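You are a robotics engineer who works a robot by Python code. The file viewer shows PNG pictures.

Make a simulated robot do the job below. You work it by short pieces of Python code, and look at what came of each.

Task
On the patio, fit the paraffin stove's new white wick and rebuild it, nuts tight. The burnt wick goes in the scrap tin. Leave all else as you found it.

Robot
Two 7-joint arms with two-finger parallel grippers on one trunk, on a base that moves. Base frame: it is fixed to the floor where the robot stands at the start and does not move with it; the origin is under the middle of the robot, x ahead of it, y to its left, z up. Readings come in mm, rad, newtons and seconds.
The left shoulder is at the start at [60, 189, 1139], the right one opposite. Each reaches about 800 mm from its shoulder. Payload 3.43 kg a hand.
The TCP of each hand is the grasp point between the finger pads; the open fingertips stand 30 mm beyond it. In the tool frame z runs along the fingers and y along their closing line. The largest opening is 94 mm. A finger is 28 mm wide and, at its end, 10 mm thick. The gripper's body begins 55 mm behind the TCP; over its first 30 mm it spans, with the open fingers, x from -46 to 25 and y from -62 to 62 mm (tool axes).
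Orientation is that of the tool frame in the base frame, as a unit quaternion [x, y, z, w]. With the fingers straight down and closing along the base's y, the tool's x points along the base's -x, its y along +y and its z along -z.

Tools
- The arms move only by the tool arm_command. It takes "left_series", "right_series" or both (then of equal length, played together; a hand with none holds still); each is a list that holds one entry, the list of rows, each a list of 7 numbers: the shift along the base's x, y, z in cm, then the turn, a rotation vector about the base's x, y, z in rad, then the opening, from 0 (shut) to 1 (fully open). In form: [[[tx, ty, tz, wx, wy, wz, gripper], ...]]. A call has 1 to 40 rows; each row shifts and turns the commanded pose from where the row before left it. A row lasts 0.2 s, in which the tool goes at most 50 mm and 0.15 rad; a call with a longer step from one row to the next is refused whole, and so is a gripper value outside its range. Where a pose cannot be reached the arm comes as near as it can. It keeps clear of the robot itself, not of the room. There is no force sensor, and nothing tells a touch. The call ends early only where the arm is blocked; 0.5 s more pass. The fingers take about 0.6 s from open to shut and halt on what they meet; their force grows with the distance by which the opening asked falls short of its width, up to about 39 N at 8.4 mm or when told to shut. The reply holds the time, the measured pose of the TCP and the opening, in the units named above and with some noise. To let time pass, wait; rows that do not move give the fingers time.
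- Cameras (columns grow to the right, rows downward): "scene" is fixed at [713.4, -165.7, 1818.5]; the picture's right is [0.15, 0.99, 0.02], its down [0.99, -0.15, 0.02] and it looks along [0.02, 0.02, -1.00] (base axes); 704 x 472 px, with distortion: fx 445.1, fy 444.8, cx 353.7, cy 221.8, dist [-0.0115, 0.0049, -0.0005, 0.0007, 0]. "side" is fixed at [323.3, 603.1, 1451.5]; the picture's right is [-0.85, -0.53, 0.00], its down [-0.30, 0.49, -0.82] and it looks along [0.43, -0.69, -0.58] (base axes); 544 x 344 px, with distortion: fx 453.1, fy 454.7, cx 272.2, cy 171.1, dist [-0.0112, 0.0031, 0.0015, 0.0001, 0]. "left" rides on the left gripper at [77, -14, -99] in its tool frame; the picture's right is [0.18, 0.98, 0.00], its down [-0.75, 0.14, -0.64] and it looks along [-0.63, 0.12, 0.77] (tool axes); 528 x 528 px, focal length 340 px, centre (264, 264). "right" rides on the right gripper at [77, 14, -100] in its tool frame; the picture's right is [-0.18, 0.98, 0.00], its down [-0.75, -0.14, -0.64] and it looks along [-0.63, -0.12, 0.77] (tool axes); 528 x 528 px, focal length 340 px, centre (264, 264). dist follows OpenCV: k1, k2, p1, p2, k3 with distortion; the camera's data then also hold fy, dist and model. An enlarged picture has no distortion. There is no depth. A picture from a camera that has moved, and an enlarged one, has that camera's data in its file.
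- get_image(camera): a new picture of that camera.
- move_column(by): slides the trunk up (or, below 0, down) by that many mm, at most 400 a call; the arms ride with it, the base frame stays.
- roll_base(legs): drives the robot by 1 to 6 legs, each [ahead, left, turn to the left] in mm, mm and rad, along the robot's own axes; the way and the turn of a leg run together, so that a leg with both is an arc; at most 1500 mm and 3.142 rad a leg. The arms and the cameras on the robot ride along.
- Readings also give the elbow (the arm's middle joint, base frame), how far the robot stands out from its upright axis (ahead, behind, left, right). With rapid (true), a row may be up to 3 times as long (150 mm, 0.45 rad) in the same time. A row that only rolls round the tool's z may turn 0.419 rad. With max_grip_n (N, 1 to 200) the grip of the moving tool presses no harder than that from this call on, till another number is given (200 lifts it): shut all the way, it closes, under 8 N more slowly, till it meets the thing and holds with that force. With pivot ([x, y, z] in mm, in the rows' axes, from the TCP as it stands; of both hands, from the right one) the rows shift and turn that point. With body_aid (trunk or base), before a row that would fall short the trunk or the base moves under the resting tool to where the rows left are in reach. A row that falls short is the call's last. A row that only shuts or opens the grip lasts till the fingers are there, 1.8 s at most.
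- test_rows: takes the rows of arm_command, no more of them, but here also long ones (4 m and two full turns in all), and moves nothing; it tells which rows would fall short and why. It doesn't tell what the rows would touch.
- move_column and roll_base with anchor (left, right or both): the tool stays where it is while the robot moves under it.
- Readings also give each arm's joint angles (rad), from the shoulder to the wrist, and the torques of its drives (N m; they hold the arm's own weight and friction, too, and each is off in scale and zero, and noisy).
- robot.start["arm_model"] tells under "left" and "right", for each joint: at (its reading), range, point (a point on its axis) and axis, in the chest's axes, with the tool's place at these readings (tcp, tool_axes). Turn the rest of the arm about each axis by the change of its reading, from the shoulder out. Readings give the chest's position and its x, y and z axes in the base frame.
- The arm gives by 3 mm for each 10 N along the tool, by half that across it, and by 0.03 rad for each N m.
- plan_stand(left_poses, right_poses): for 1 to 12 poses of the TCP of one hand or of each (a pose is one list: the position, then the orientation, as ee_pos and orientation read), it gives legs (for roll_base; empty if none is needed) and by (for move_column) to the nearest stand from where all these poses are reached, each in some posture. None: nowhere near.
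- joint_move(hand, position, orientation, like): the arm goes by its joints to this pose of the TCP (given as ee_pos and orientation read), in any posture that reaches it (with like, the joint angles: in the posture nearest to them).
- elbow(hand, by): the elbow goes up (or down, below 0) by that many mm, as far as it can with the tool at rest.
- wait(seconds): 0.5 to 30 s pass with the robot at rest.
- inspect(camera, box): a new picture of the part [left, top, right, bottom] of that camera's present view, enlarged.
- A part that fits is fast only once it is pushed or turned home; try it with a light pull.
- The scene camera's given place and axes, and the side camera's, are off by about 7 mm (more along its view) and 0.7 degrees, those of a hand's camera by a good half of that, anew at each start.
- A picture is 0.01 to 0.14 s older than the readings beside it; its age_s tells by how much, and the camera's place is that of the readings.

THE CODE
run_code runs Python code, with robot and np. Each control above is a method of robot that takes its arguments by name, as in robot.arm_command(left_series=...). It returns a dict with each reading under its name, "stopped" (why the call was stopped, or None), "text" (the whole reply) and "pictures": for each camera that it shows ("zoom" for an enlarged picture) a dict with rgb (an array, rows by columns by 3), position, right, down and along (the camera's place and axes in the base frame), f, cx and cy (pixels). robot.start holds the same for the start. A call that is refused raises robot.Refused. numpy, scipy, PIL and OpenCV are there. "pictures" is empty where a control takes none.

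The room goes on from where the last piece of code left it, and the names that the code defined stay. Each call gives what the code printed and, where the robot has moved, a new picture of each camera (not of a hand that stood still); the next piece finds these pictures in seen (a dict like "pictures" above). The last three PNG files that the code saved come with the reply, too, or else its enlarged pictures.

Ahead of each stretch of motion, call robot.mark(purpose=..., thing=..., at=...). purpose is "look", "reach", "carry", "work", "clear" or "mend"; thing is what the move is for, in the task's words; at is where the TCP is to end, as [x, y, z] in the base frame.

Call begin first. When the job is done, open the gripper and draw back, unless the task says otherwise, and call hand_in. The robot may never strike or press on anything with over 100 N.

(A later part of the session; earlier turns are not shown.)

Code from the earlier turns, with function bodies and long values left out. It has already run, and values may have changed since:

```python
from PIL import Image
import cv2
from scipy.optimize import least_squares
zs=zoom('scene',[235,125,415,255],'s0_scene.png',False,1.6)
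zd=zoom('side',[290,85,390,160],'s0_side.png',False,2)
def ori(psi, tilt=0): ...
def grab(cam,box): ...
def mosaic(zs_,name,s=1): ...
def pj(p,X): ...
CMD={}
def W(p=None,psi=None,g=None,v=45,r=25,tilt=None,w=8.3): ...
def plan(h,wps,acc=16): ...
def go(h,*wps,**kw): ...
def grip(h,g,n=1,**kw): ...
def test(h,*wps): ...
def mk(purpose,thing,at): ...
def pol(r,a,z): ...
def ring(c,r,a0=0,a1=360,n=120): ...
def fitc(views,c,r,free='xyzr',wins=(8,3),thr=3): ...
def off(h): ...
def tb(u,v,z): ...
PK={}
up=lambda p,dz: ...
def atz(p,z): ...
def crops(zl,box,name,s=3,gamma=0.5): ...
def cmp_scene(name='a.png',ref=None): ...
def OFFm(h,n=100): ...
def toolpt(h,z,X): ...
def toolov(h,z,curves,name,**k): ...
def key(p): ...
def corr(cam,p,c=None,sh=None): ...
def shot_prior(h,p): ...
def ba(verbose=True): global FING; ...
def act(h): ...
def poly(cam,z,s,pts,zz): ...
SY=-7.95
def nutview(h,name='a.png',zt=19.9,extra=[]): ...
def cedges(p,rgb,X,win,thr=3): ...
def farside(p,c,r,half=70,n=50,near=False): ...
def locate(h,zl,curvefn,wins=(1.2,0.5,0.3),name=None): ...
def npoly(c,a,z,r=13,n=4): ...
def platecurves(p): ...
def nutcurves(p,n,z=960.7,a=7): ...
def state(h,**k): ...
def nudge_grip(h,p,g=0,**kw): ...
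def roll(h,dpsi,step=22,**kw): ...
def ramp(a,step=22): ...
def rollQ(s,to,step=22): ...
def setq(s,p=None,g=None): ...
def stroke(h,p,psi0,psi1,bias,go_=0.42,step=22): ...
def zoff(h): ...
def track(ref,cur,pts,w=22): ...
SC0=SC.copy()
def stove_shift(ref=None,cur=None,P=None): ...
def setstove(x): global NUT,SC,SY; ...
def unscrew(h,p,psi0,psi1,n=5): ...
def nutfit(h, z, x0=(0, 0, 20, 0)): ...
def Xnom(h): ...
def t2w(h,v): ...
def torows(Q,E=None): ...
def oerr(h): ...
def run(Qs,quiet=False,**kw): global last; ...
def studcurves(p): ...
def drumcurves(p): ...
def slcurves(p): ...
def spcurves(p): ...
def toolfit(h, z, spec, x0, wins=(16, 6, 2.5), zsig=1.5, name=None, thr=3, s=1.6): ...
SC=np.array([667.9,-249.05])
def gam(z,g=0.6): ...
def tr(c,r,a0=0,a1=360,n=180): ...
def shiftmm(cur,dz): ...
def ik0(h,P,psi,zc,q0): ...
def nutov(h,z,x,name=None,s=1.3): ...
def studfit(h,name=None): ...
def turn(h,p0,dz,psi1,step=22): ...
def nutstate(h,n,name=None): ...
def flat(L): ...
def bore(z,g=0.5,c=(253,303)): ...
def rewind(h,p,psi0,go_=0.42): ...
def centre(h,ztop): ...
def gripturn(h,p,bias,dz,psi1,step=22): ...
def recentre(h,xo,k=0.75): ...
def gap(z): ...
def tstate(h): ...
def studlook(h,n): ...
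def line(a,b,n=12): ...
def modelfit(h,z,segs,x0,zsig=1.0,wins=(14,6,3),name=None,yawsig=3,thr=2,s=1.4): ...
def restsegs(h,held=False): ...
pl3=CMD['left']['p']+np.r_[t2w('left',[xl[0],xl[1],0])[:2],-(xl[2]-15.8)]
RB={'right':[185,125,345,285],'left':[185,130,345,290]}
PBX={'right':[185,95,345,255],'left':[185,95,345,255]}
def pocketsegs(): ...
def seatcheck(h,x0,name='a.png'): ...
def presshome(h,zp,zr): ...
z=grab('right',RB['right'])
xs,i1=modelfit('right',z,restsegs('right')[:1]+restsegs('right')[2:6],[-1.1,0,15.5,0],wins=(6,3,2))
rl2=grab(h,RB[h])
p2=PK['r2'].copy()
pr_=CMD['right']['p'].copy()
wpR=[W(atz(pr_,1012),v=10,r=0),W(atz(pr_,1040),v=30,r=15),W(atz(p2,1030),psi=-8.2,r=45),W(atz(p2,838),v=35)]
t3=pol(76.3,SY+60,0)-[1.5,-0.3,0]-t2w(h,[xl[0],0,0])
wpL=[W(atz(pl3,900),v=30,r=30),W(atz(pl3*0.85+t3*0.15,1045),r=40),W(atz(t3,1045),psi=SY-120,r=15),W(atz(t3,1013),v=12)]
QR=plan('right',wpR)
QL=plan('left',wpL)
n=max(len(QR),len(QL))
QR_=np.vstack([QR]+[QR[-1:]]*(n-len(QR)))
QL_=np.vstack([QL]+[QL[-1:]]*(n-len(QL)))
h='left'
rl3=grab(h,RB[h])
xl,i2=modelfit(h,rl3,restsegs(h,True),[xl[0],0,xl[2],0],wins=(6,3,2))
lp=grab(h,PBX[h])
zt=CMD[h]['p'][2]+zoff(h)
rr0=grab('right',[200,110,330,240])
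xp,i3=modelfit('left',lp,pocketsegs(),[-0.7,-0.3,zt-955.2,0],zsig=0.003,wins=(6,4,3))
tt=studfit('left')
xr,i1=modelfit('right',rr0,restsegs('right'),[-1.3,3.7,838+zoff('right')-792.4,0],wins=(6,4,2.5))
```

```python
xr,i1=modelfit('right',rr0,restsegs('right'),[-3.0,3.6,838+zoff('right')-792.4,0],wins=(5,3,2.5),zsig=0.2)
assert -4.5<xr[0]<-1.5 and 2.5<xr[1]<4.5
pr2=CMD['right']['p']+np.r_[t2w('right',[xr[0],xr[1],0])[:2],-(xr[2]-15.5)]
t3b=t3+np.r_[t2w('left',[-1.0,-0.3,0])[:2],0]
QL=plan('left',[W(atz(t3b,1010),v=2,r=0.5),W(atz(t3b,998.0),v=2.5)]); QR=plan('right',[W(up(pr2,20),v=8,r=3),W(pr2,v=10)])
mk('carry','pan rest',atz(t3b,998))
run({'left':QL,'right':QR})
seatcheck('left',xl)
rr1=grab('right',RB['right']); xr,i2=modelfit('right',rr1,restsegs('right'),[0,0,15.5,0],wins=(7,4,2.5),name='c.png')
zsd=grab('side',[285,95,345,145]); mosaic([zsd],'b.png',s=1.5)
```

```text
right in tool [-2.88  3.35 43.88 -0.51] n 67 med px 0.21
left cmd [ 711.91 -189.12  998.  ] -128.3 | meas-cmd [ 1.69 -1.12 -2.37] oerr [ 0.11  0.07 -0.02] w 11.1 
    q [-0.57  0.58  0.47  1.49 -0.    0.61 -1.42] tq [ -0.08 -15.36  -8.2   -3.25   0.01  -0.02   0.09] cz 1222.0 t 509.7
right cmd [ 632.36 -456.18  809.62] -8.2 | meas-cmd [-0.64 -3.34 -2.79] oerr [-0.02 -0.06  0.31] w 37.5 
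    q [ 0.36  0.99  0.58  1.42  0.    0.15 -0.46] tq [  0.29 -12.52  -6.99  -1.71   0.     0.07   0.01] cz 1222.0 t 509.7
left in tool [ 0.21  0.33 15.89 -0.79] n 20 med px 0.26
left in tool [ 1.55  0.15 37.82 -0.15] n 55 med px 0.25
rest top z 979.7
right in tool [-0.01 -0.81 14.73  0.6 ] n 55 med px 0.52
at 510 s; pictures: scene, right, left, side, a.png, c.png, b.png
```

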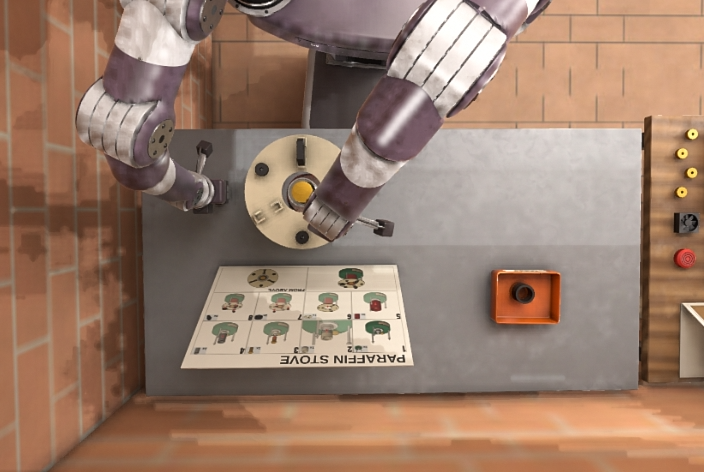

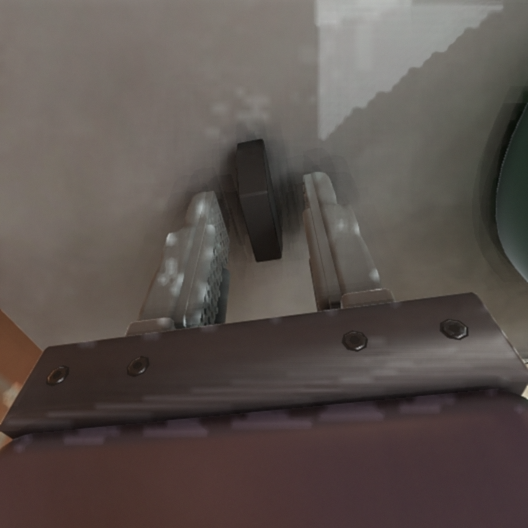

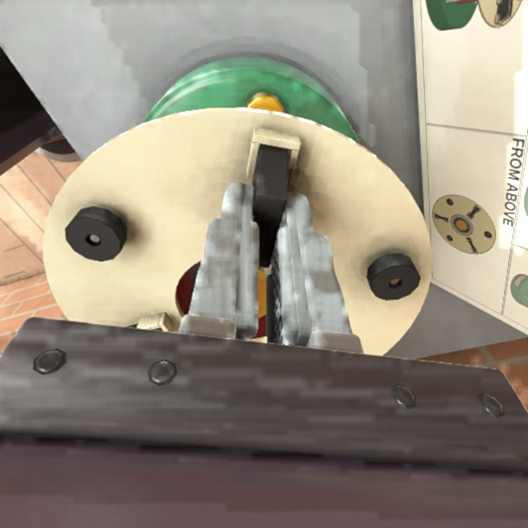

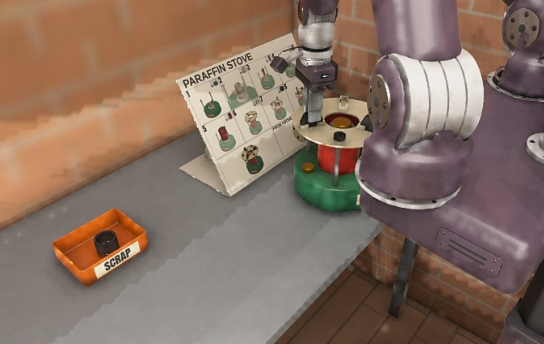

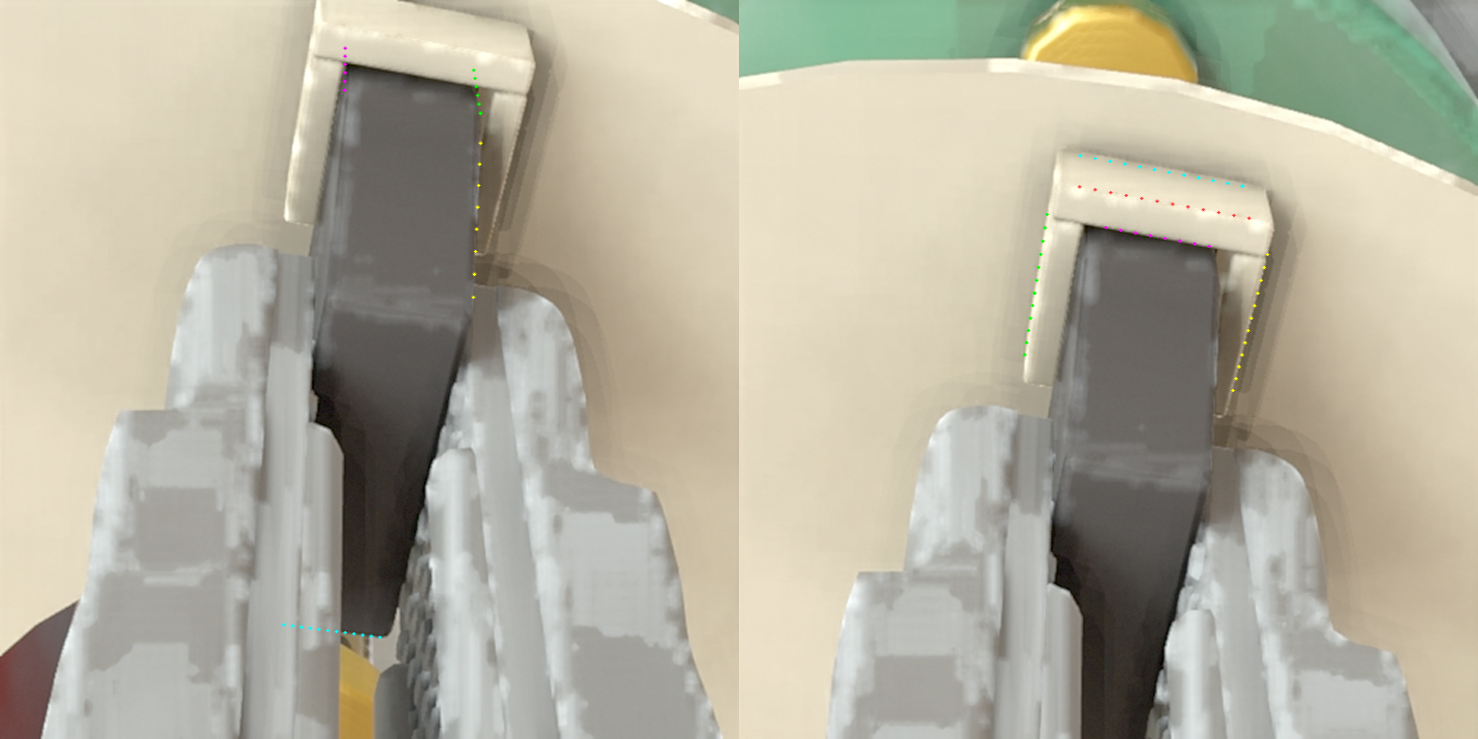

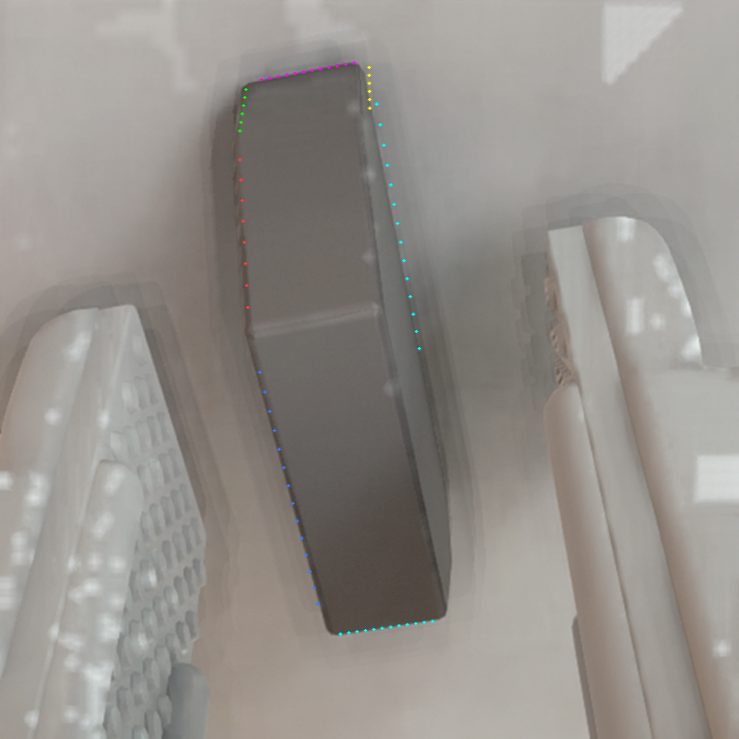

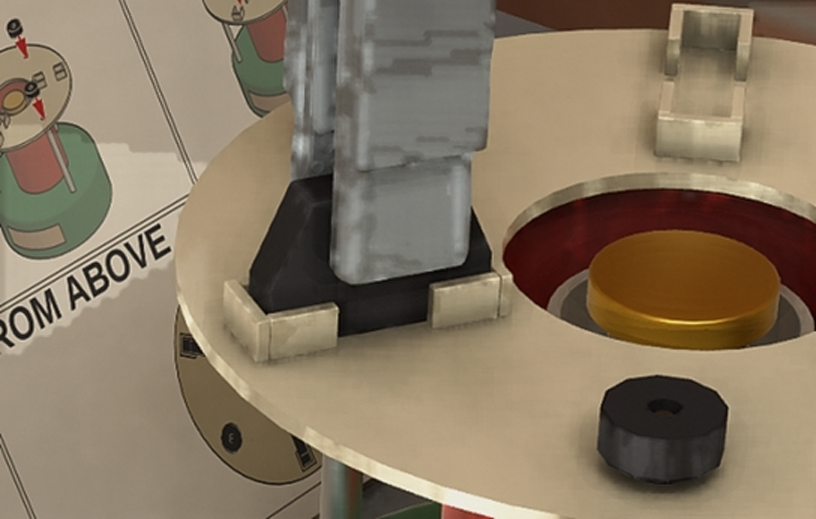

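```python
presshome('left',993.8,997.8)
z=grab('left',RB['left']); xs,i1=modelfit('left',z,restsegs('left')[:1]+restsegs('left')[2:6],[0.2,0,15.5,0],wins=(6,3,2)); print('top z',CMD['left']['p'][2]+zoff('left')-xs[2])
h='right'
pr2b=pr2+np.r_[t2w(h,[0,-0.8,0])[:2],0]
mk('reach','pan rest',pr2b)
nudge_grip(h,pr2b)
rr2=grab(h,RB[h]); xr,i2=modelfit(h,rr2,restsegs(h,True),[-0.1,0,15,0],wins=(6,3,2))
Image.fromarray(np.hstack([i1,i2])).save('a.png')
ps2=SY-60+0.45
t2=pol(76.3,SY-60,0)-[-0.5,-2.6,0]-ori(ps2).apply([xr[0],0,0]); t2[2]=0
pl_=CMD['left']['p'].copy(); LH=np.array([690,110,1070.])
wpL=[W(atz(pl_,1012),v=10,r=0),W(atz(pl_,1055),v=30,r=25),W(LH,psi=-90,g=0.8)]
wpR=[W(atz(pr2b,900),v=30,r=30),W(atz(pr2b*0.9+t2*0.1,1045),psi=-35,r=35),W(atz(t2,1045),psi=ps2,r=15),W(atz(t2,1014),v=12)]
QR=plan('right',wpR); QL=plan('left',wpL); print(len(QR),len(QL))
n=max(len(QR),len(QL)); QR_=np.vstack([QR]+[QR[-1:]]*(n-len(QR))); QL_=np.vstack([QL]+[QL[-1:]]*(n-len(QL)))
print('gap between hands',np.linalg.norm(QR_[:,:3]-QL_[:,:3],axis=1).round(0))
print(robot.test_rows(left_series=[torows(QL_)],right_series=[torows(QR_)])['text'])
print(np.c_[np.linalg.norm(QR_[:,:2]-SC,axis=1),QR_[:,2],QR_[:,3]].round(0).tolist())
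```

```text
left cmd [ 711.91 -189.12  993.8 ] -128.3 | meas-cmd [ 1.63 -0.98  1.79] oerr [-0.03  0.1  -0.11] w 11.1 
    q [-0.57  0.58  0.47  1.49 -0.    0.6  -1.42] tq [-0.23 -9.98 -5.95 -2.38  0.06 -0.23  0.09] cz 1220.9 t 510.3
press zoff 1.7865493034109932
left in tool [-0.2  -0.62 15.4  -0.13] n 36 med px 0.21
top z 980.4434383628025
right cmd [ 632.24 -456.98  809.62] -8.2 | meas-cmd [-1.02 -3.1  -4.02] oerr [-0.06 -0.09  0.31] w 11.5 
    q [ 0.37  0.99  0.58  1.42  0.01  0.15 -0.47] tq [  0.13 -12.89  -7.08  -1.54  -0.02  -0.05   0.02] cz 1222.0 t 511.8
right in tool [-0.38  0.12 14.66 -0.12] n 33 med px 0.23
16 13
gap between hands [337. 336. 328. 324. 335. 353. 377. 406. 426. 437. 443. 439. 433. 428. 429. 430.]
every row is in reach
[[211.0, 810.0, -8.0], [211.0, 820.0, -8.0], [211.0, 844.0, -8.0], [211.0, 873.0, -8.0], [210.0, 902.0, -10.0], [207.0, 941.0, -16.0], [203.0, 984.0, -24.0], [197.0, 1024.0, -32.0], [177.0, 1043.0, -40.0], [146.0, 1045.0, -48.0], [115.0, 1045.0, -56.0], [91.0, 1045.0, -62.0], [78.0, 1043.0, -66.0], [74.0, 1034.0, -68.0], [74.0, 1022.0, -68.0], [74.0, 1014.0, -68.0]]
at 512 s; pictures: scene, right, left, side, a.png
```

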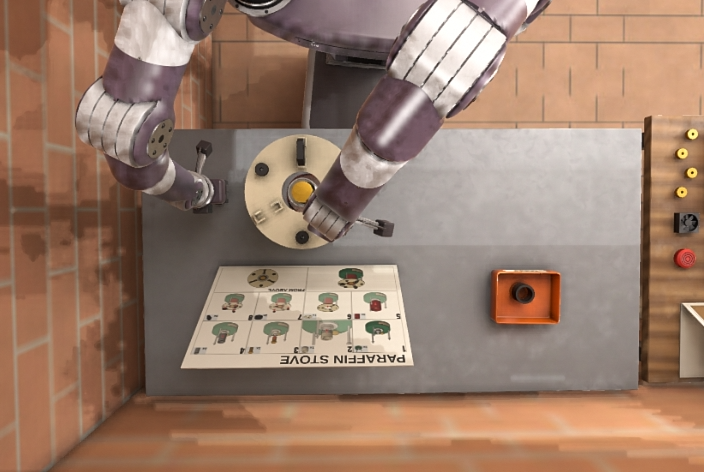

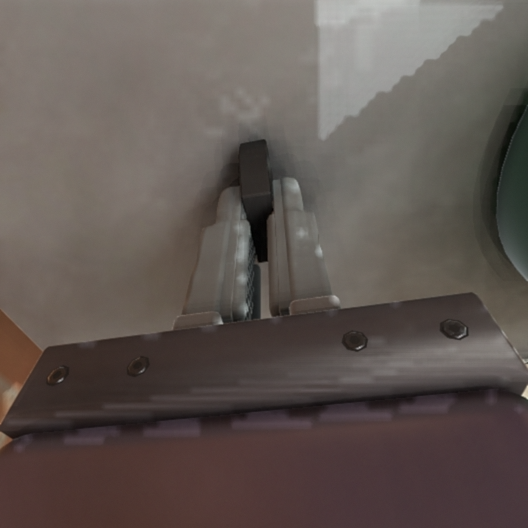

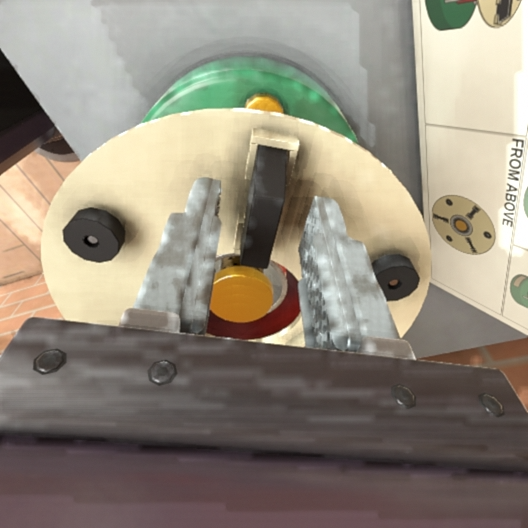

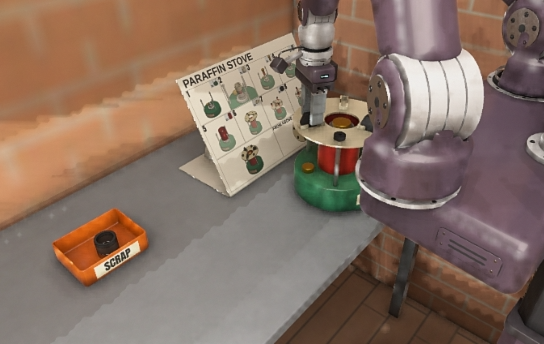

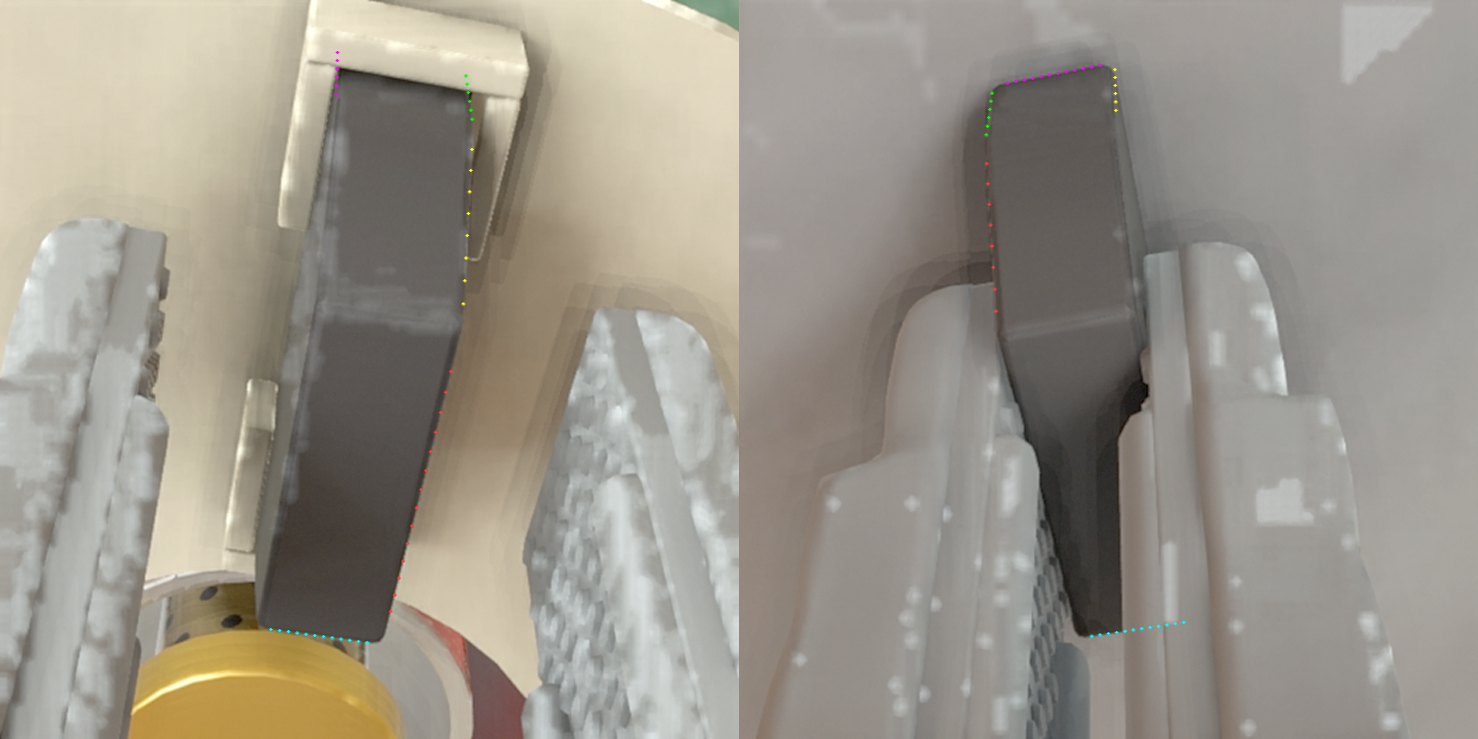

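```python
mk('carry','pan rest',atz(t2,998))
run({'left':QL,'right':QR})
h='right'
rr3=grab(h,RB[h]); xr,i2=modelfit(h,rr3,restsegs(h,True),[xr[0],0,xr[2],0],wins=(6,3,2))
rp=grab(h,PBX[h]); zt=CMD[h]['p'][2]+zoff(h)
xp,i3=modelfit(h,rp,pocketsegs(),[xr[0],0,zt-955.2,0],zsig=0.003,wins=(12,6,3))
Image.fromarray(np.hstack([i2,i3])).save('a.png')
```

```text
left cmd [ 690.  110. 1070.] -90.0 | meas-cmd [ 1.73 -0.63 -2.56] oerr [-0.19  0.31 -0.13] w 74.8 
    q [ 0.21 -0.01  0.58  2.09 -0.01  0.48 -1.52] tq [ 0.07 -7.6  -6.4  -2.73  0.1  -0.01  0.07] cz 1221.1 t 515.3
right cmd [ 695.78 -316.5  1014.  ] -67.8 | meas-cmd [-1.   -2.5  -2.26] oerr [ 0.13 -0.11  0.55] w 11.5 
    q [-0.05  0.43  0.47  1.75 -0.    0.5   1.  ] tq [  0.52 -10.88  -8.39  -3.12   0.04  -0.05  -0.04] cz 1221.1 t 515.3
right in tool [-0.47 -0.01 14.67  0.06] n 33 med px 0.23
right in tool [-1.21  0.47 56.54 -0.6 ] n 47 med px 0.6
at 515 s; pictures: scene, right, left, side, a.png
```

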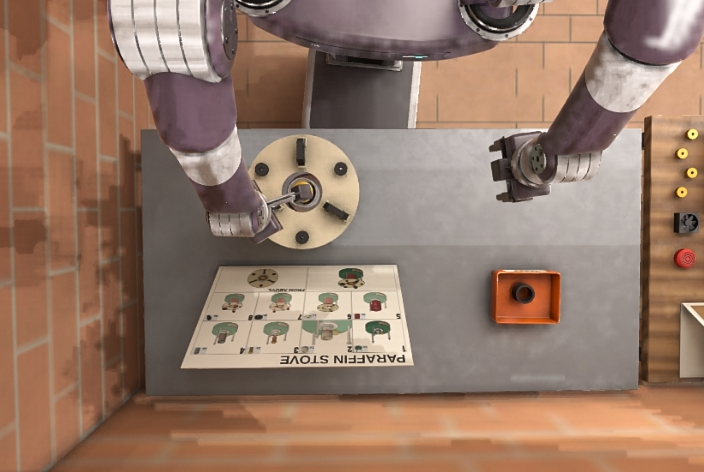

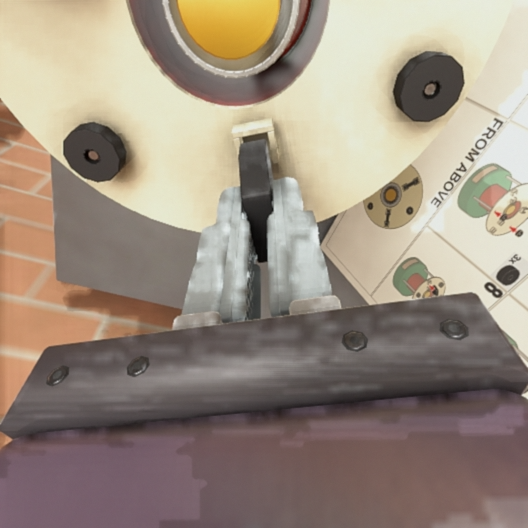

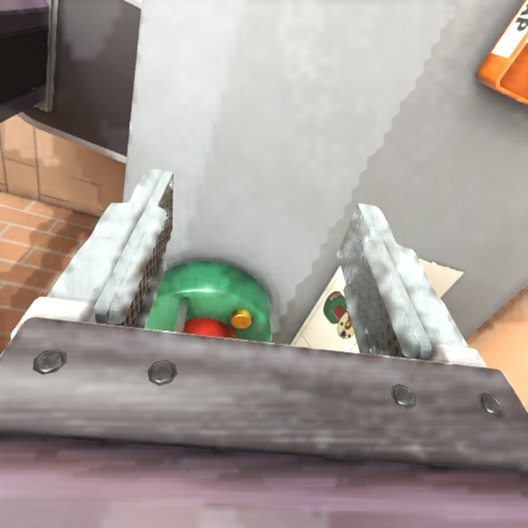

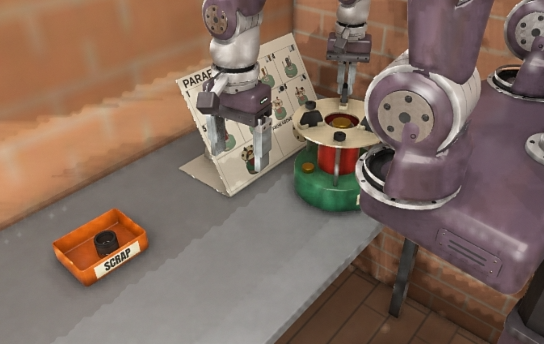

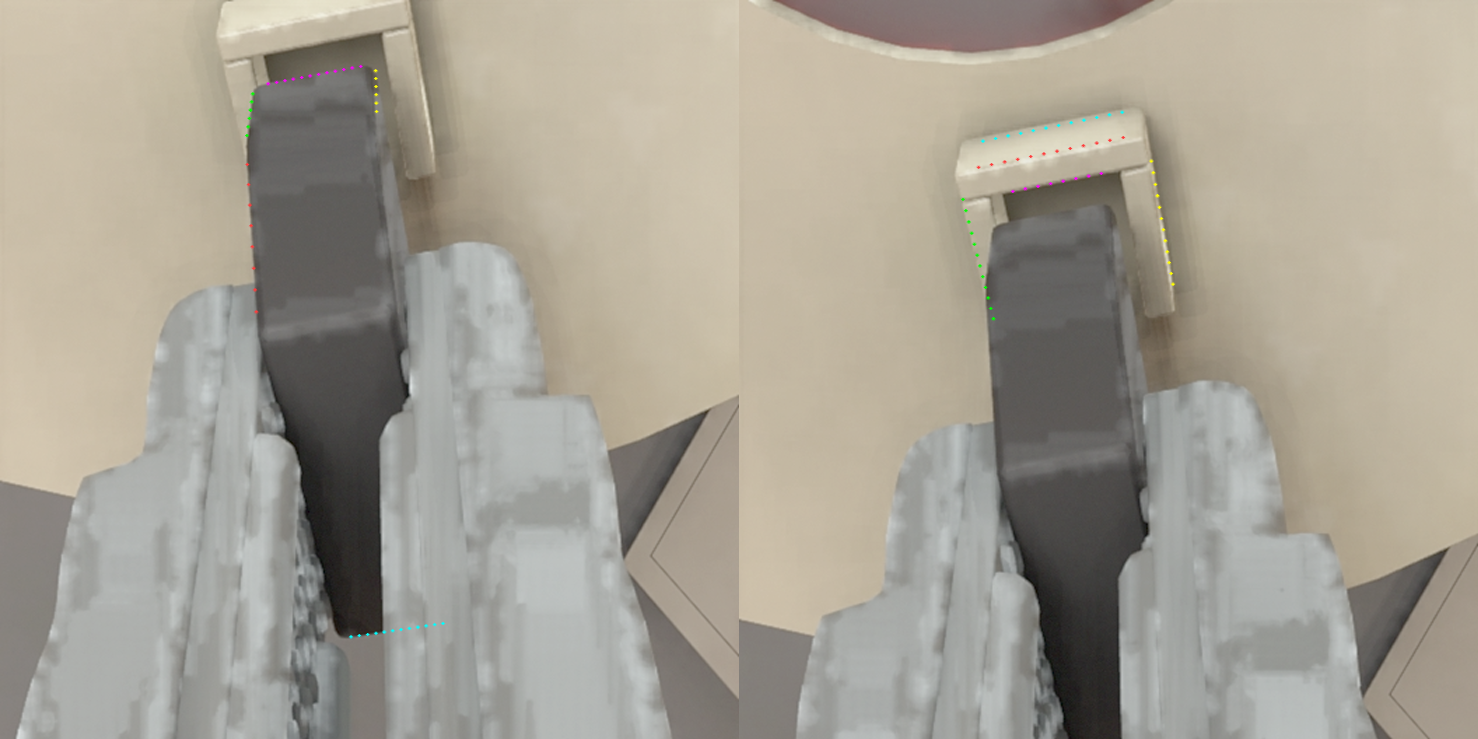

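```python
t2b=t2+np.r_[t2w(h,[-0.5,0.3,0])[:2],0]
go(h,W(atz(t2b,1011),v=2,r=0.5),W(atz(t2b,997.6),psi=ps2+0.2,v=2.5))
seatcheck(h,xr)
zsd=grab('side',[320,80,370,130]); mosaic([zsd],'b.png',s=1.5)
```

```text
right cmd [ 696.24 -316.85  997.6 ] -67.6 | meas-cmd [-1.25 -2.52 -1.86] oerr [ 0.17 -0.14  0.75] w 11.5 
    q [-0.05  0.47  0.48  1.73 -0.01  0.46  1.  ] tq [  0.16 -11.52  -8.23  -3.43   0.     0.01   0.01] cz 1221.1 t 516.9
right in tool [-0.54 -0.06 14.69  0.13] n 19 med px 0.17
right in tool [-0.59 -0.04 40.54  0.07] n 31 med px 0.15
rest top z 981.1
at 517 s; pictures: scene, right, side, a.png, b.png
```

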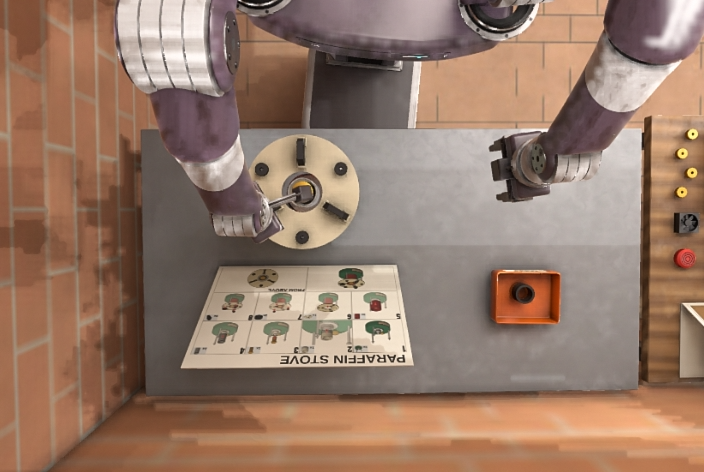

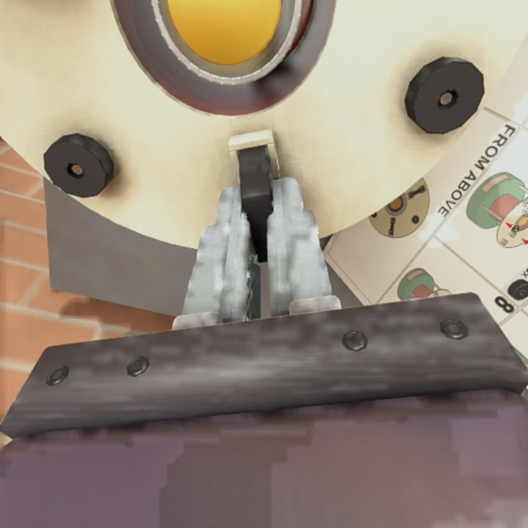

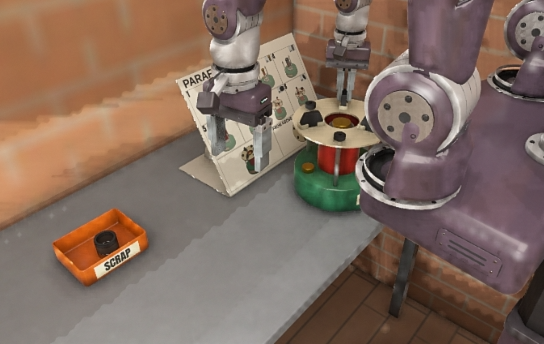

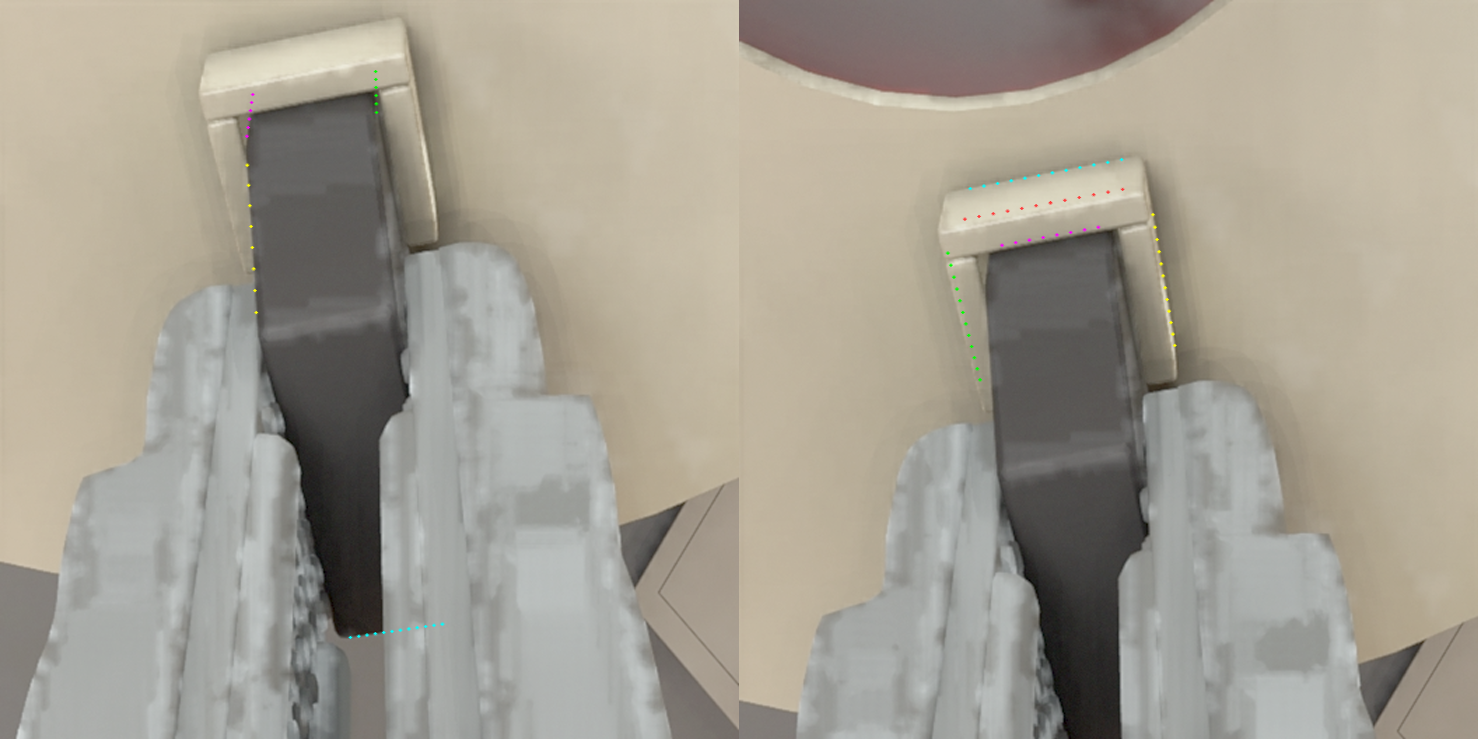

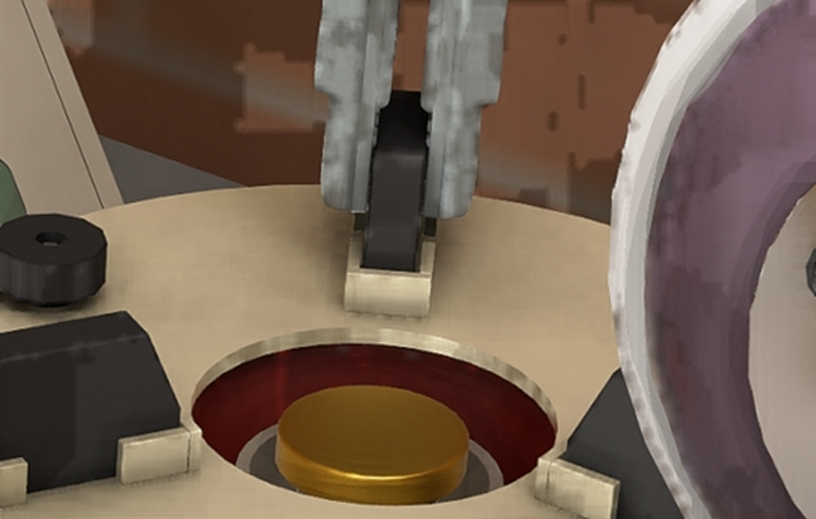

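```python
presshome('right',993.8,997.8)
pr_=CMD[h]['p'].copy(); RH=np.array([650,-480,1070.])
wp=[W(atz(pr_,1012),v=10,r=0),W(atz(pr_,1060),v=30,r=25),W(RH,psi=-40,g=0.8)]
t=test(h,*wp); print(t); assert 'every row' in t
mk('clear','pan rest',RH)
go(h,*wp)
zsF=grab('scene',[235,125,415,255]); zdF=grab('side',[290,85,390,160])
print(zs['f'],zsF['f'],zs['cx'],zsF['cx'],zd['f'],zdF['f'],zd['cx'],zdF['cx'])
mosaic([zs,zsF],'a.png',s=1.15); mosaic([zd,zdF],'b.png',s=1.5)
st=robot.start['pictures']; cur=robot.get_image(camera='scene')['pictures']['scene']
mosaic([st['scene'],cur],'c.png',s=1.15)
```

```text
right cmd [ 696.24 -316.85  993.8 ] -67.6 | meas-cmd [-0.82 -2.49  1.33] oerr [ 0.01 -0.2   0.77] w 11.5 
    q [-0.05  0.47  0.49  1.73 -0.01  0.46  1.  ] tq [ 0.39 -7.68 -6.01 -2.23 -0.02 -0.02 -0.01] cz 1222.0 t 517.5
press zoff 1.3292788339588242
every row is in reach
right cmd [ 650. -480. 1070.] -40.0 | meas-cmd [-1.91 -2.72 -2.02] oerr [ 0.08 -0.06  0.4 ] w 75.0 
    q [ 0.39  0.39  0.38  1.68 -0.    0.69  0.07] tq [  0.15 -10.94  -8.52  -3.78   0.03  -0.02  -0.01] cz 1221.8 t 521.0
1618.6 1618.6 456.5 456.5 2089.5 2089.5 -41.2 -41.2
at 521 s; pictures: scene, right, side, a.png, b.png, c.png
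```

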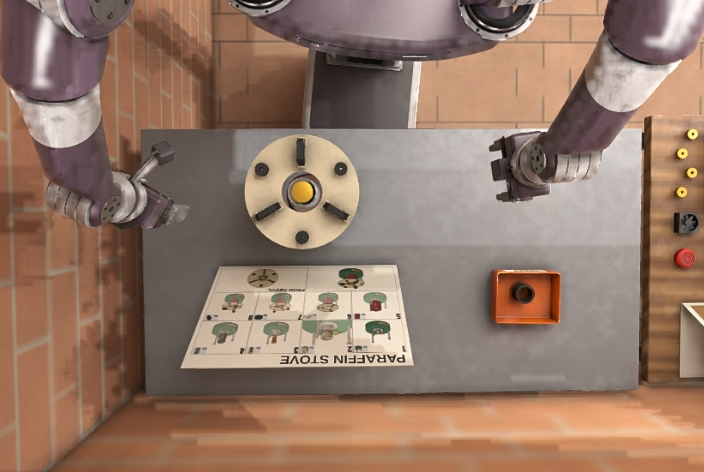

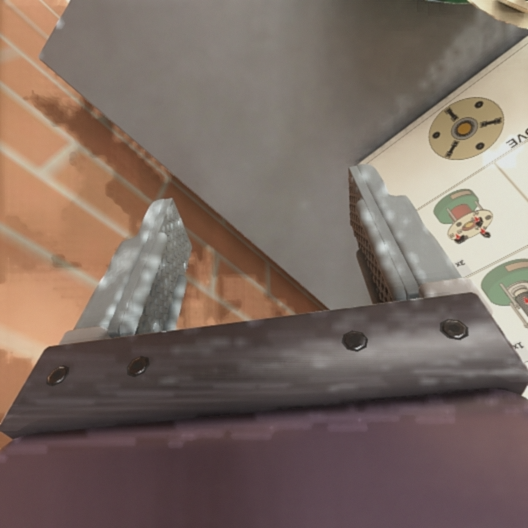

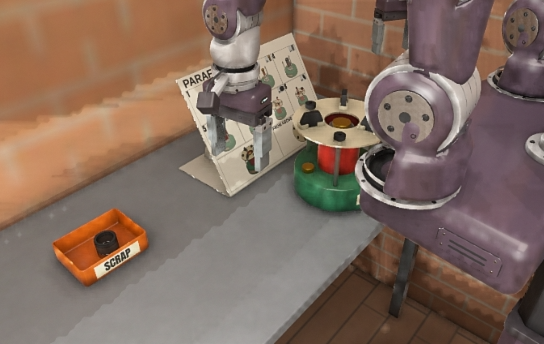

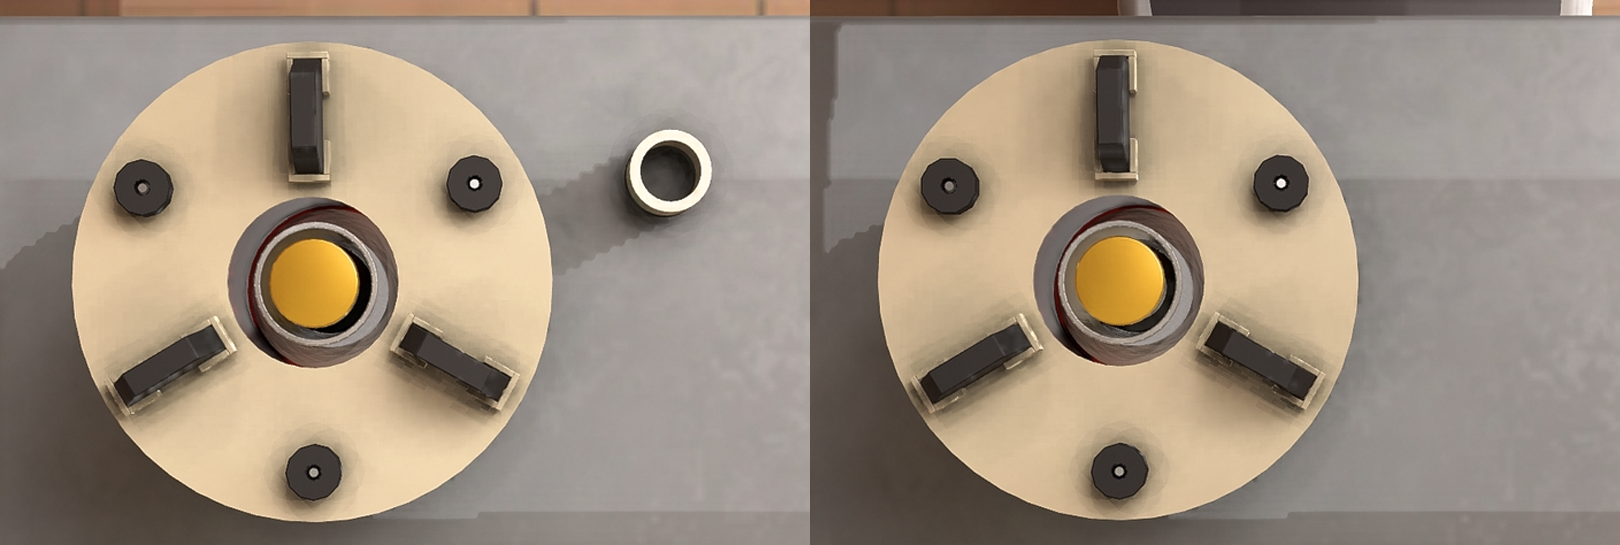

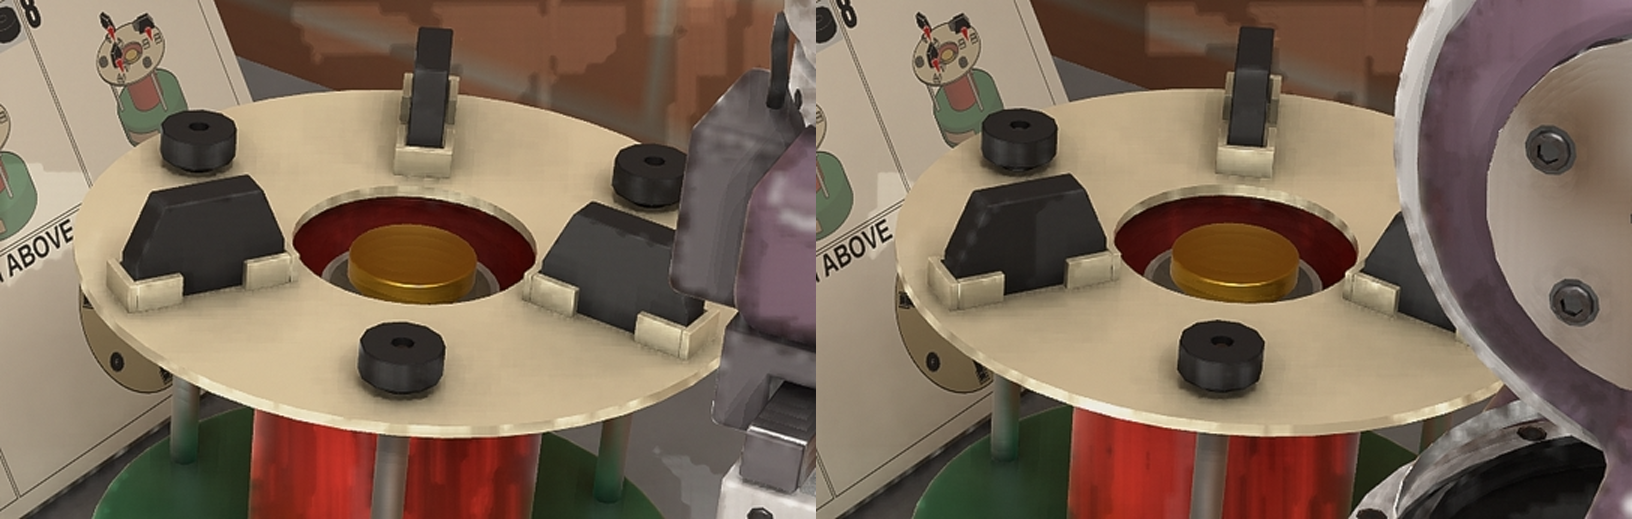

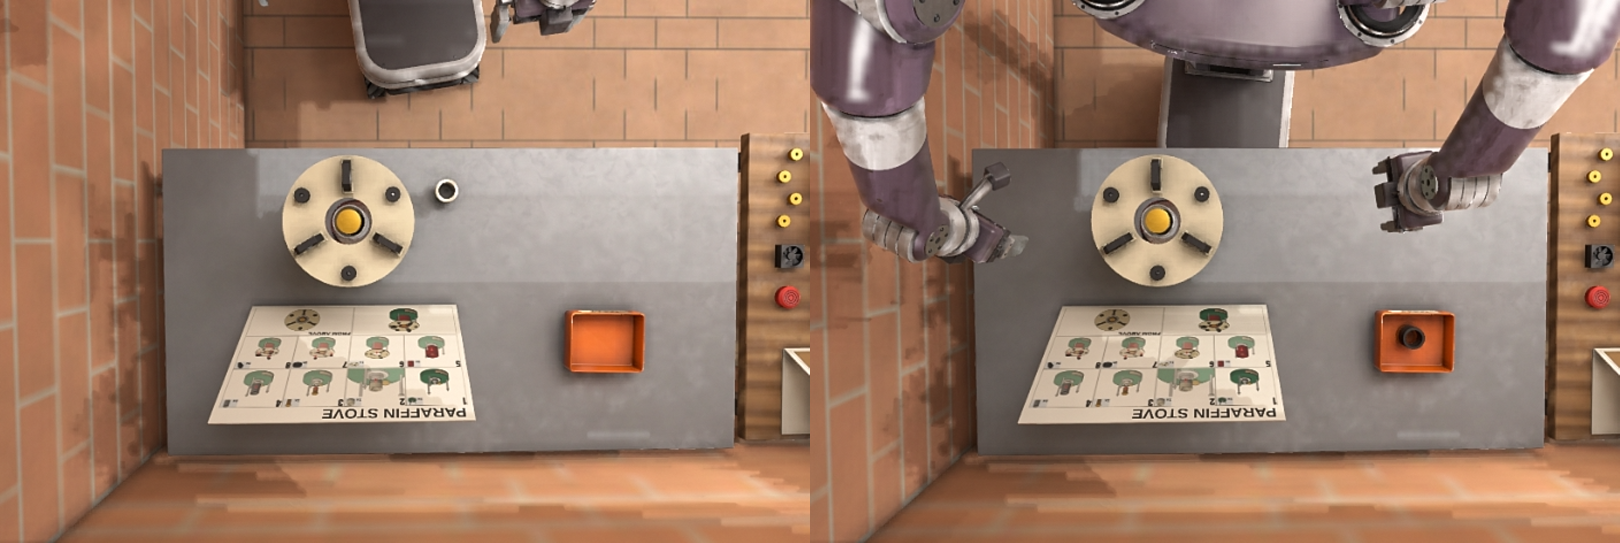

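```python
a=zs['rgb'][160:330,190:360]; b=zsF['rgb'][158:328,187:357]
Image.fromarray(cv2.resize(np.hstack([a,b]),None,fx=4.5,fy=4.5,interpolation=cv2.INTER_CUBIC)).save('a.png')
a=zd['rgb'][120:215,190:365]; b=zdF['rgb'][120:215,193:368]
Image.fromarray(cv2.resize(np.hstack([a,b]),None,fx=4.5,fy=4.5,interpolation=cv2.INTER_CUBIC)).save('b.png')
for nm,z in (('start',zs),('end',zsF)):
    p=corr('scene',z); out=[]
    for zz,r in ((947.2,40.3),(930.9,29.4),(941.9,21)):
        c=np.r_[SC0 if nm=='start' else SC,zz].astype(float)
        for win in (3,2):
            E=cedges(p,z['rgb'],ring(c,r,0,360,90),win)
            s=least_squares(lambda d:np.sum((pj(p,E[:,:3]+[d[0],d[1],0])-E[:,3:5])*E[:,5:7],1)-d[2],[0,0,0],loss='cauchy',f_scale=.5); c=c+[s.x[0],s.x[1],0]
        out.append(c[:2])
    print(nm,'sleeve-plate',(out[1]-out[0]).round(2),'cap-plate',(out[2]-out[0]).round(2),'plate',out[0].round(2))
mosaic([grab('side',[45,200,155,290])],'c.png',s=1.3)
```

```text
start sleeve-plate [-0.22 -0.18] cap-plate [0.39 0.23] plate [ 668.26 -247.06]
end sleeve-plate [-0.14 -1.14] cap-plate [0.15 0.  ] plate [ 667.04 -248.82]
at 521 s; pictures: a.png, b.png, c.png
```

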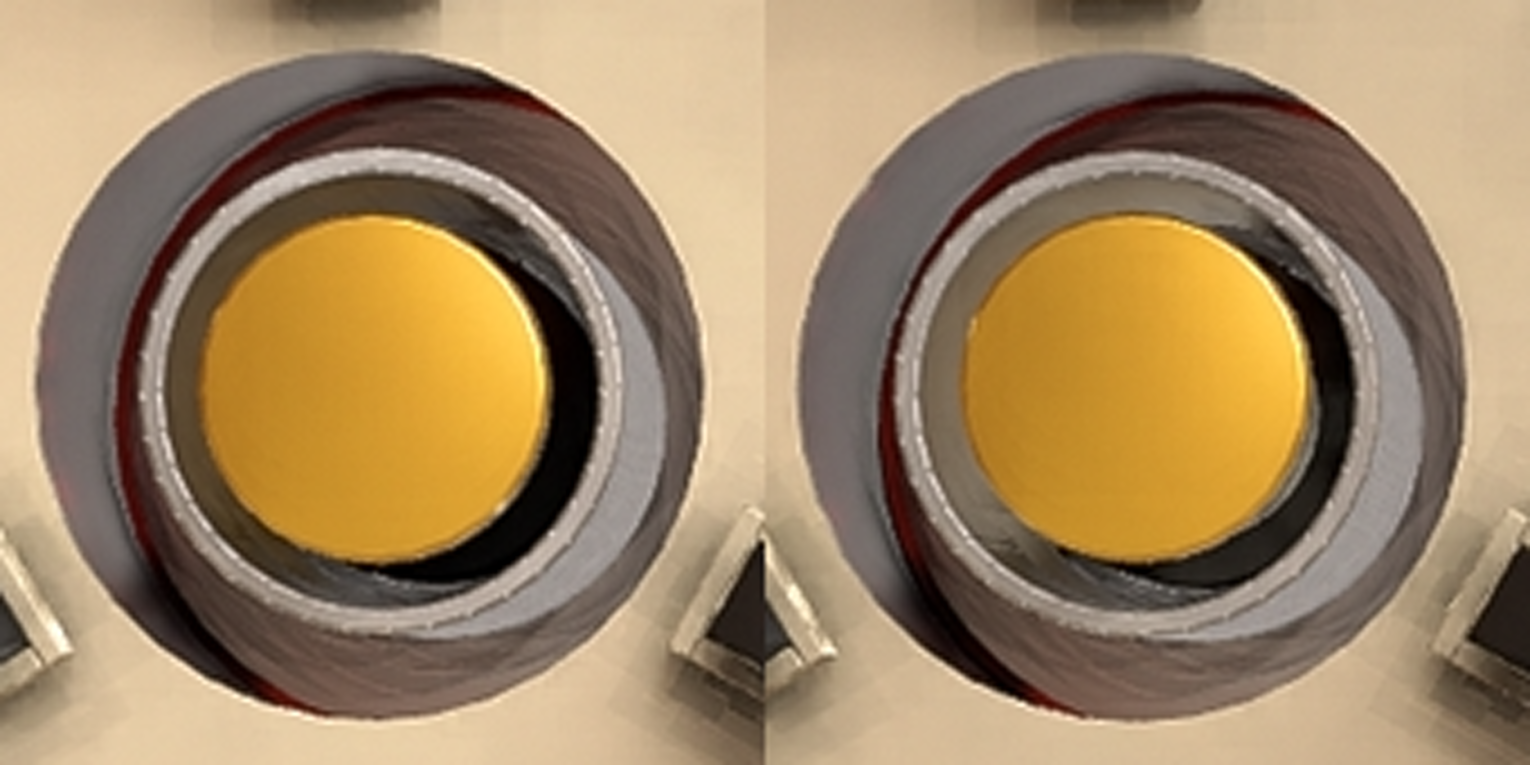

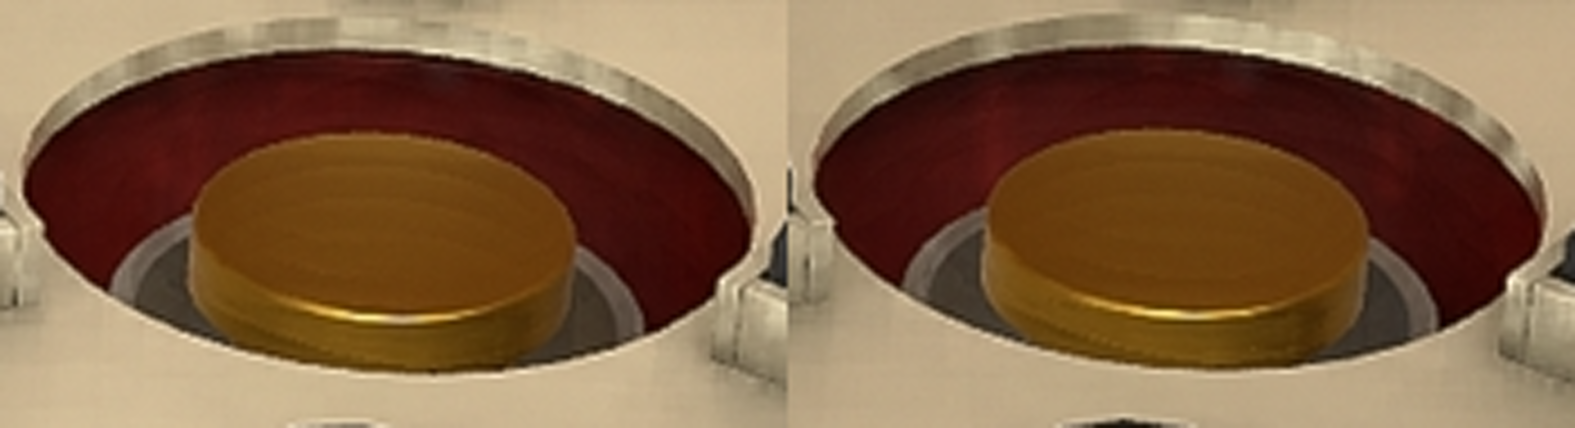

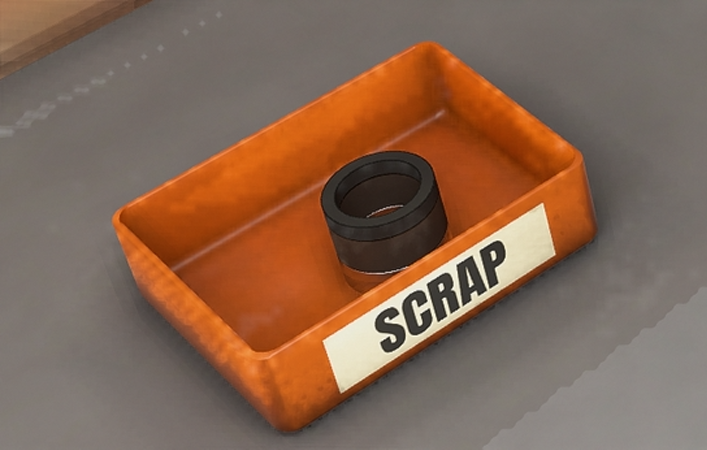

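Request:
hand_in()

```text
Handed in.
```

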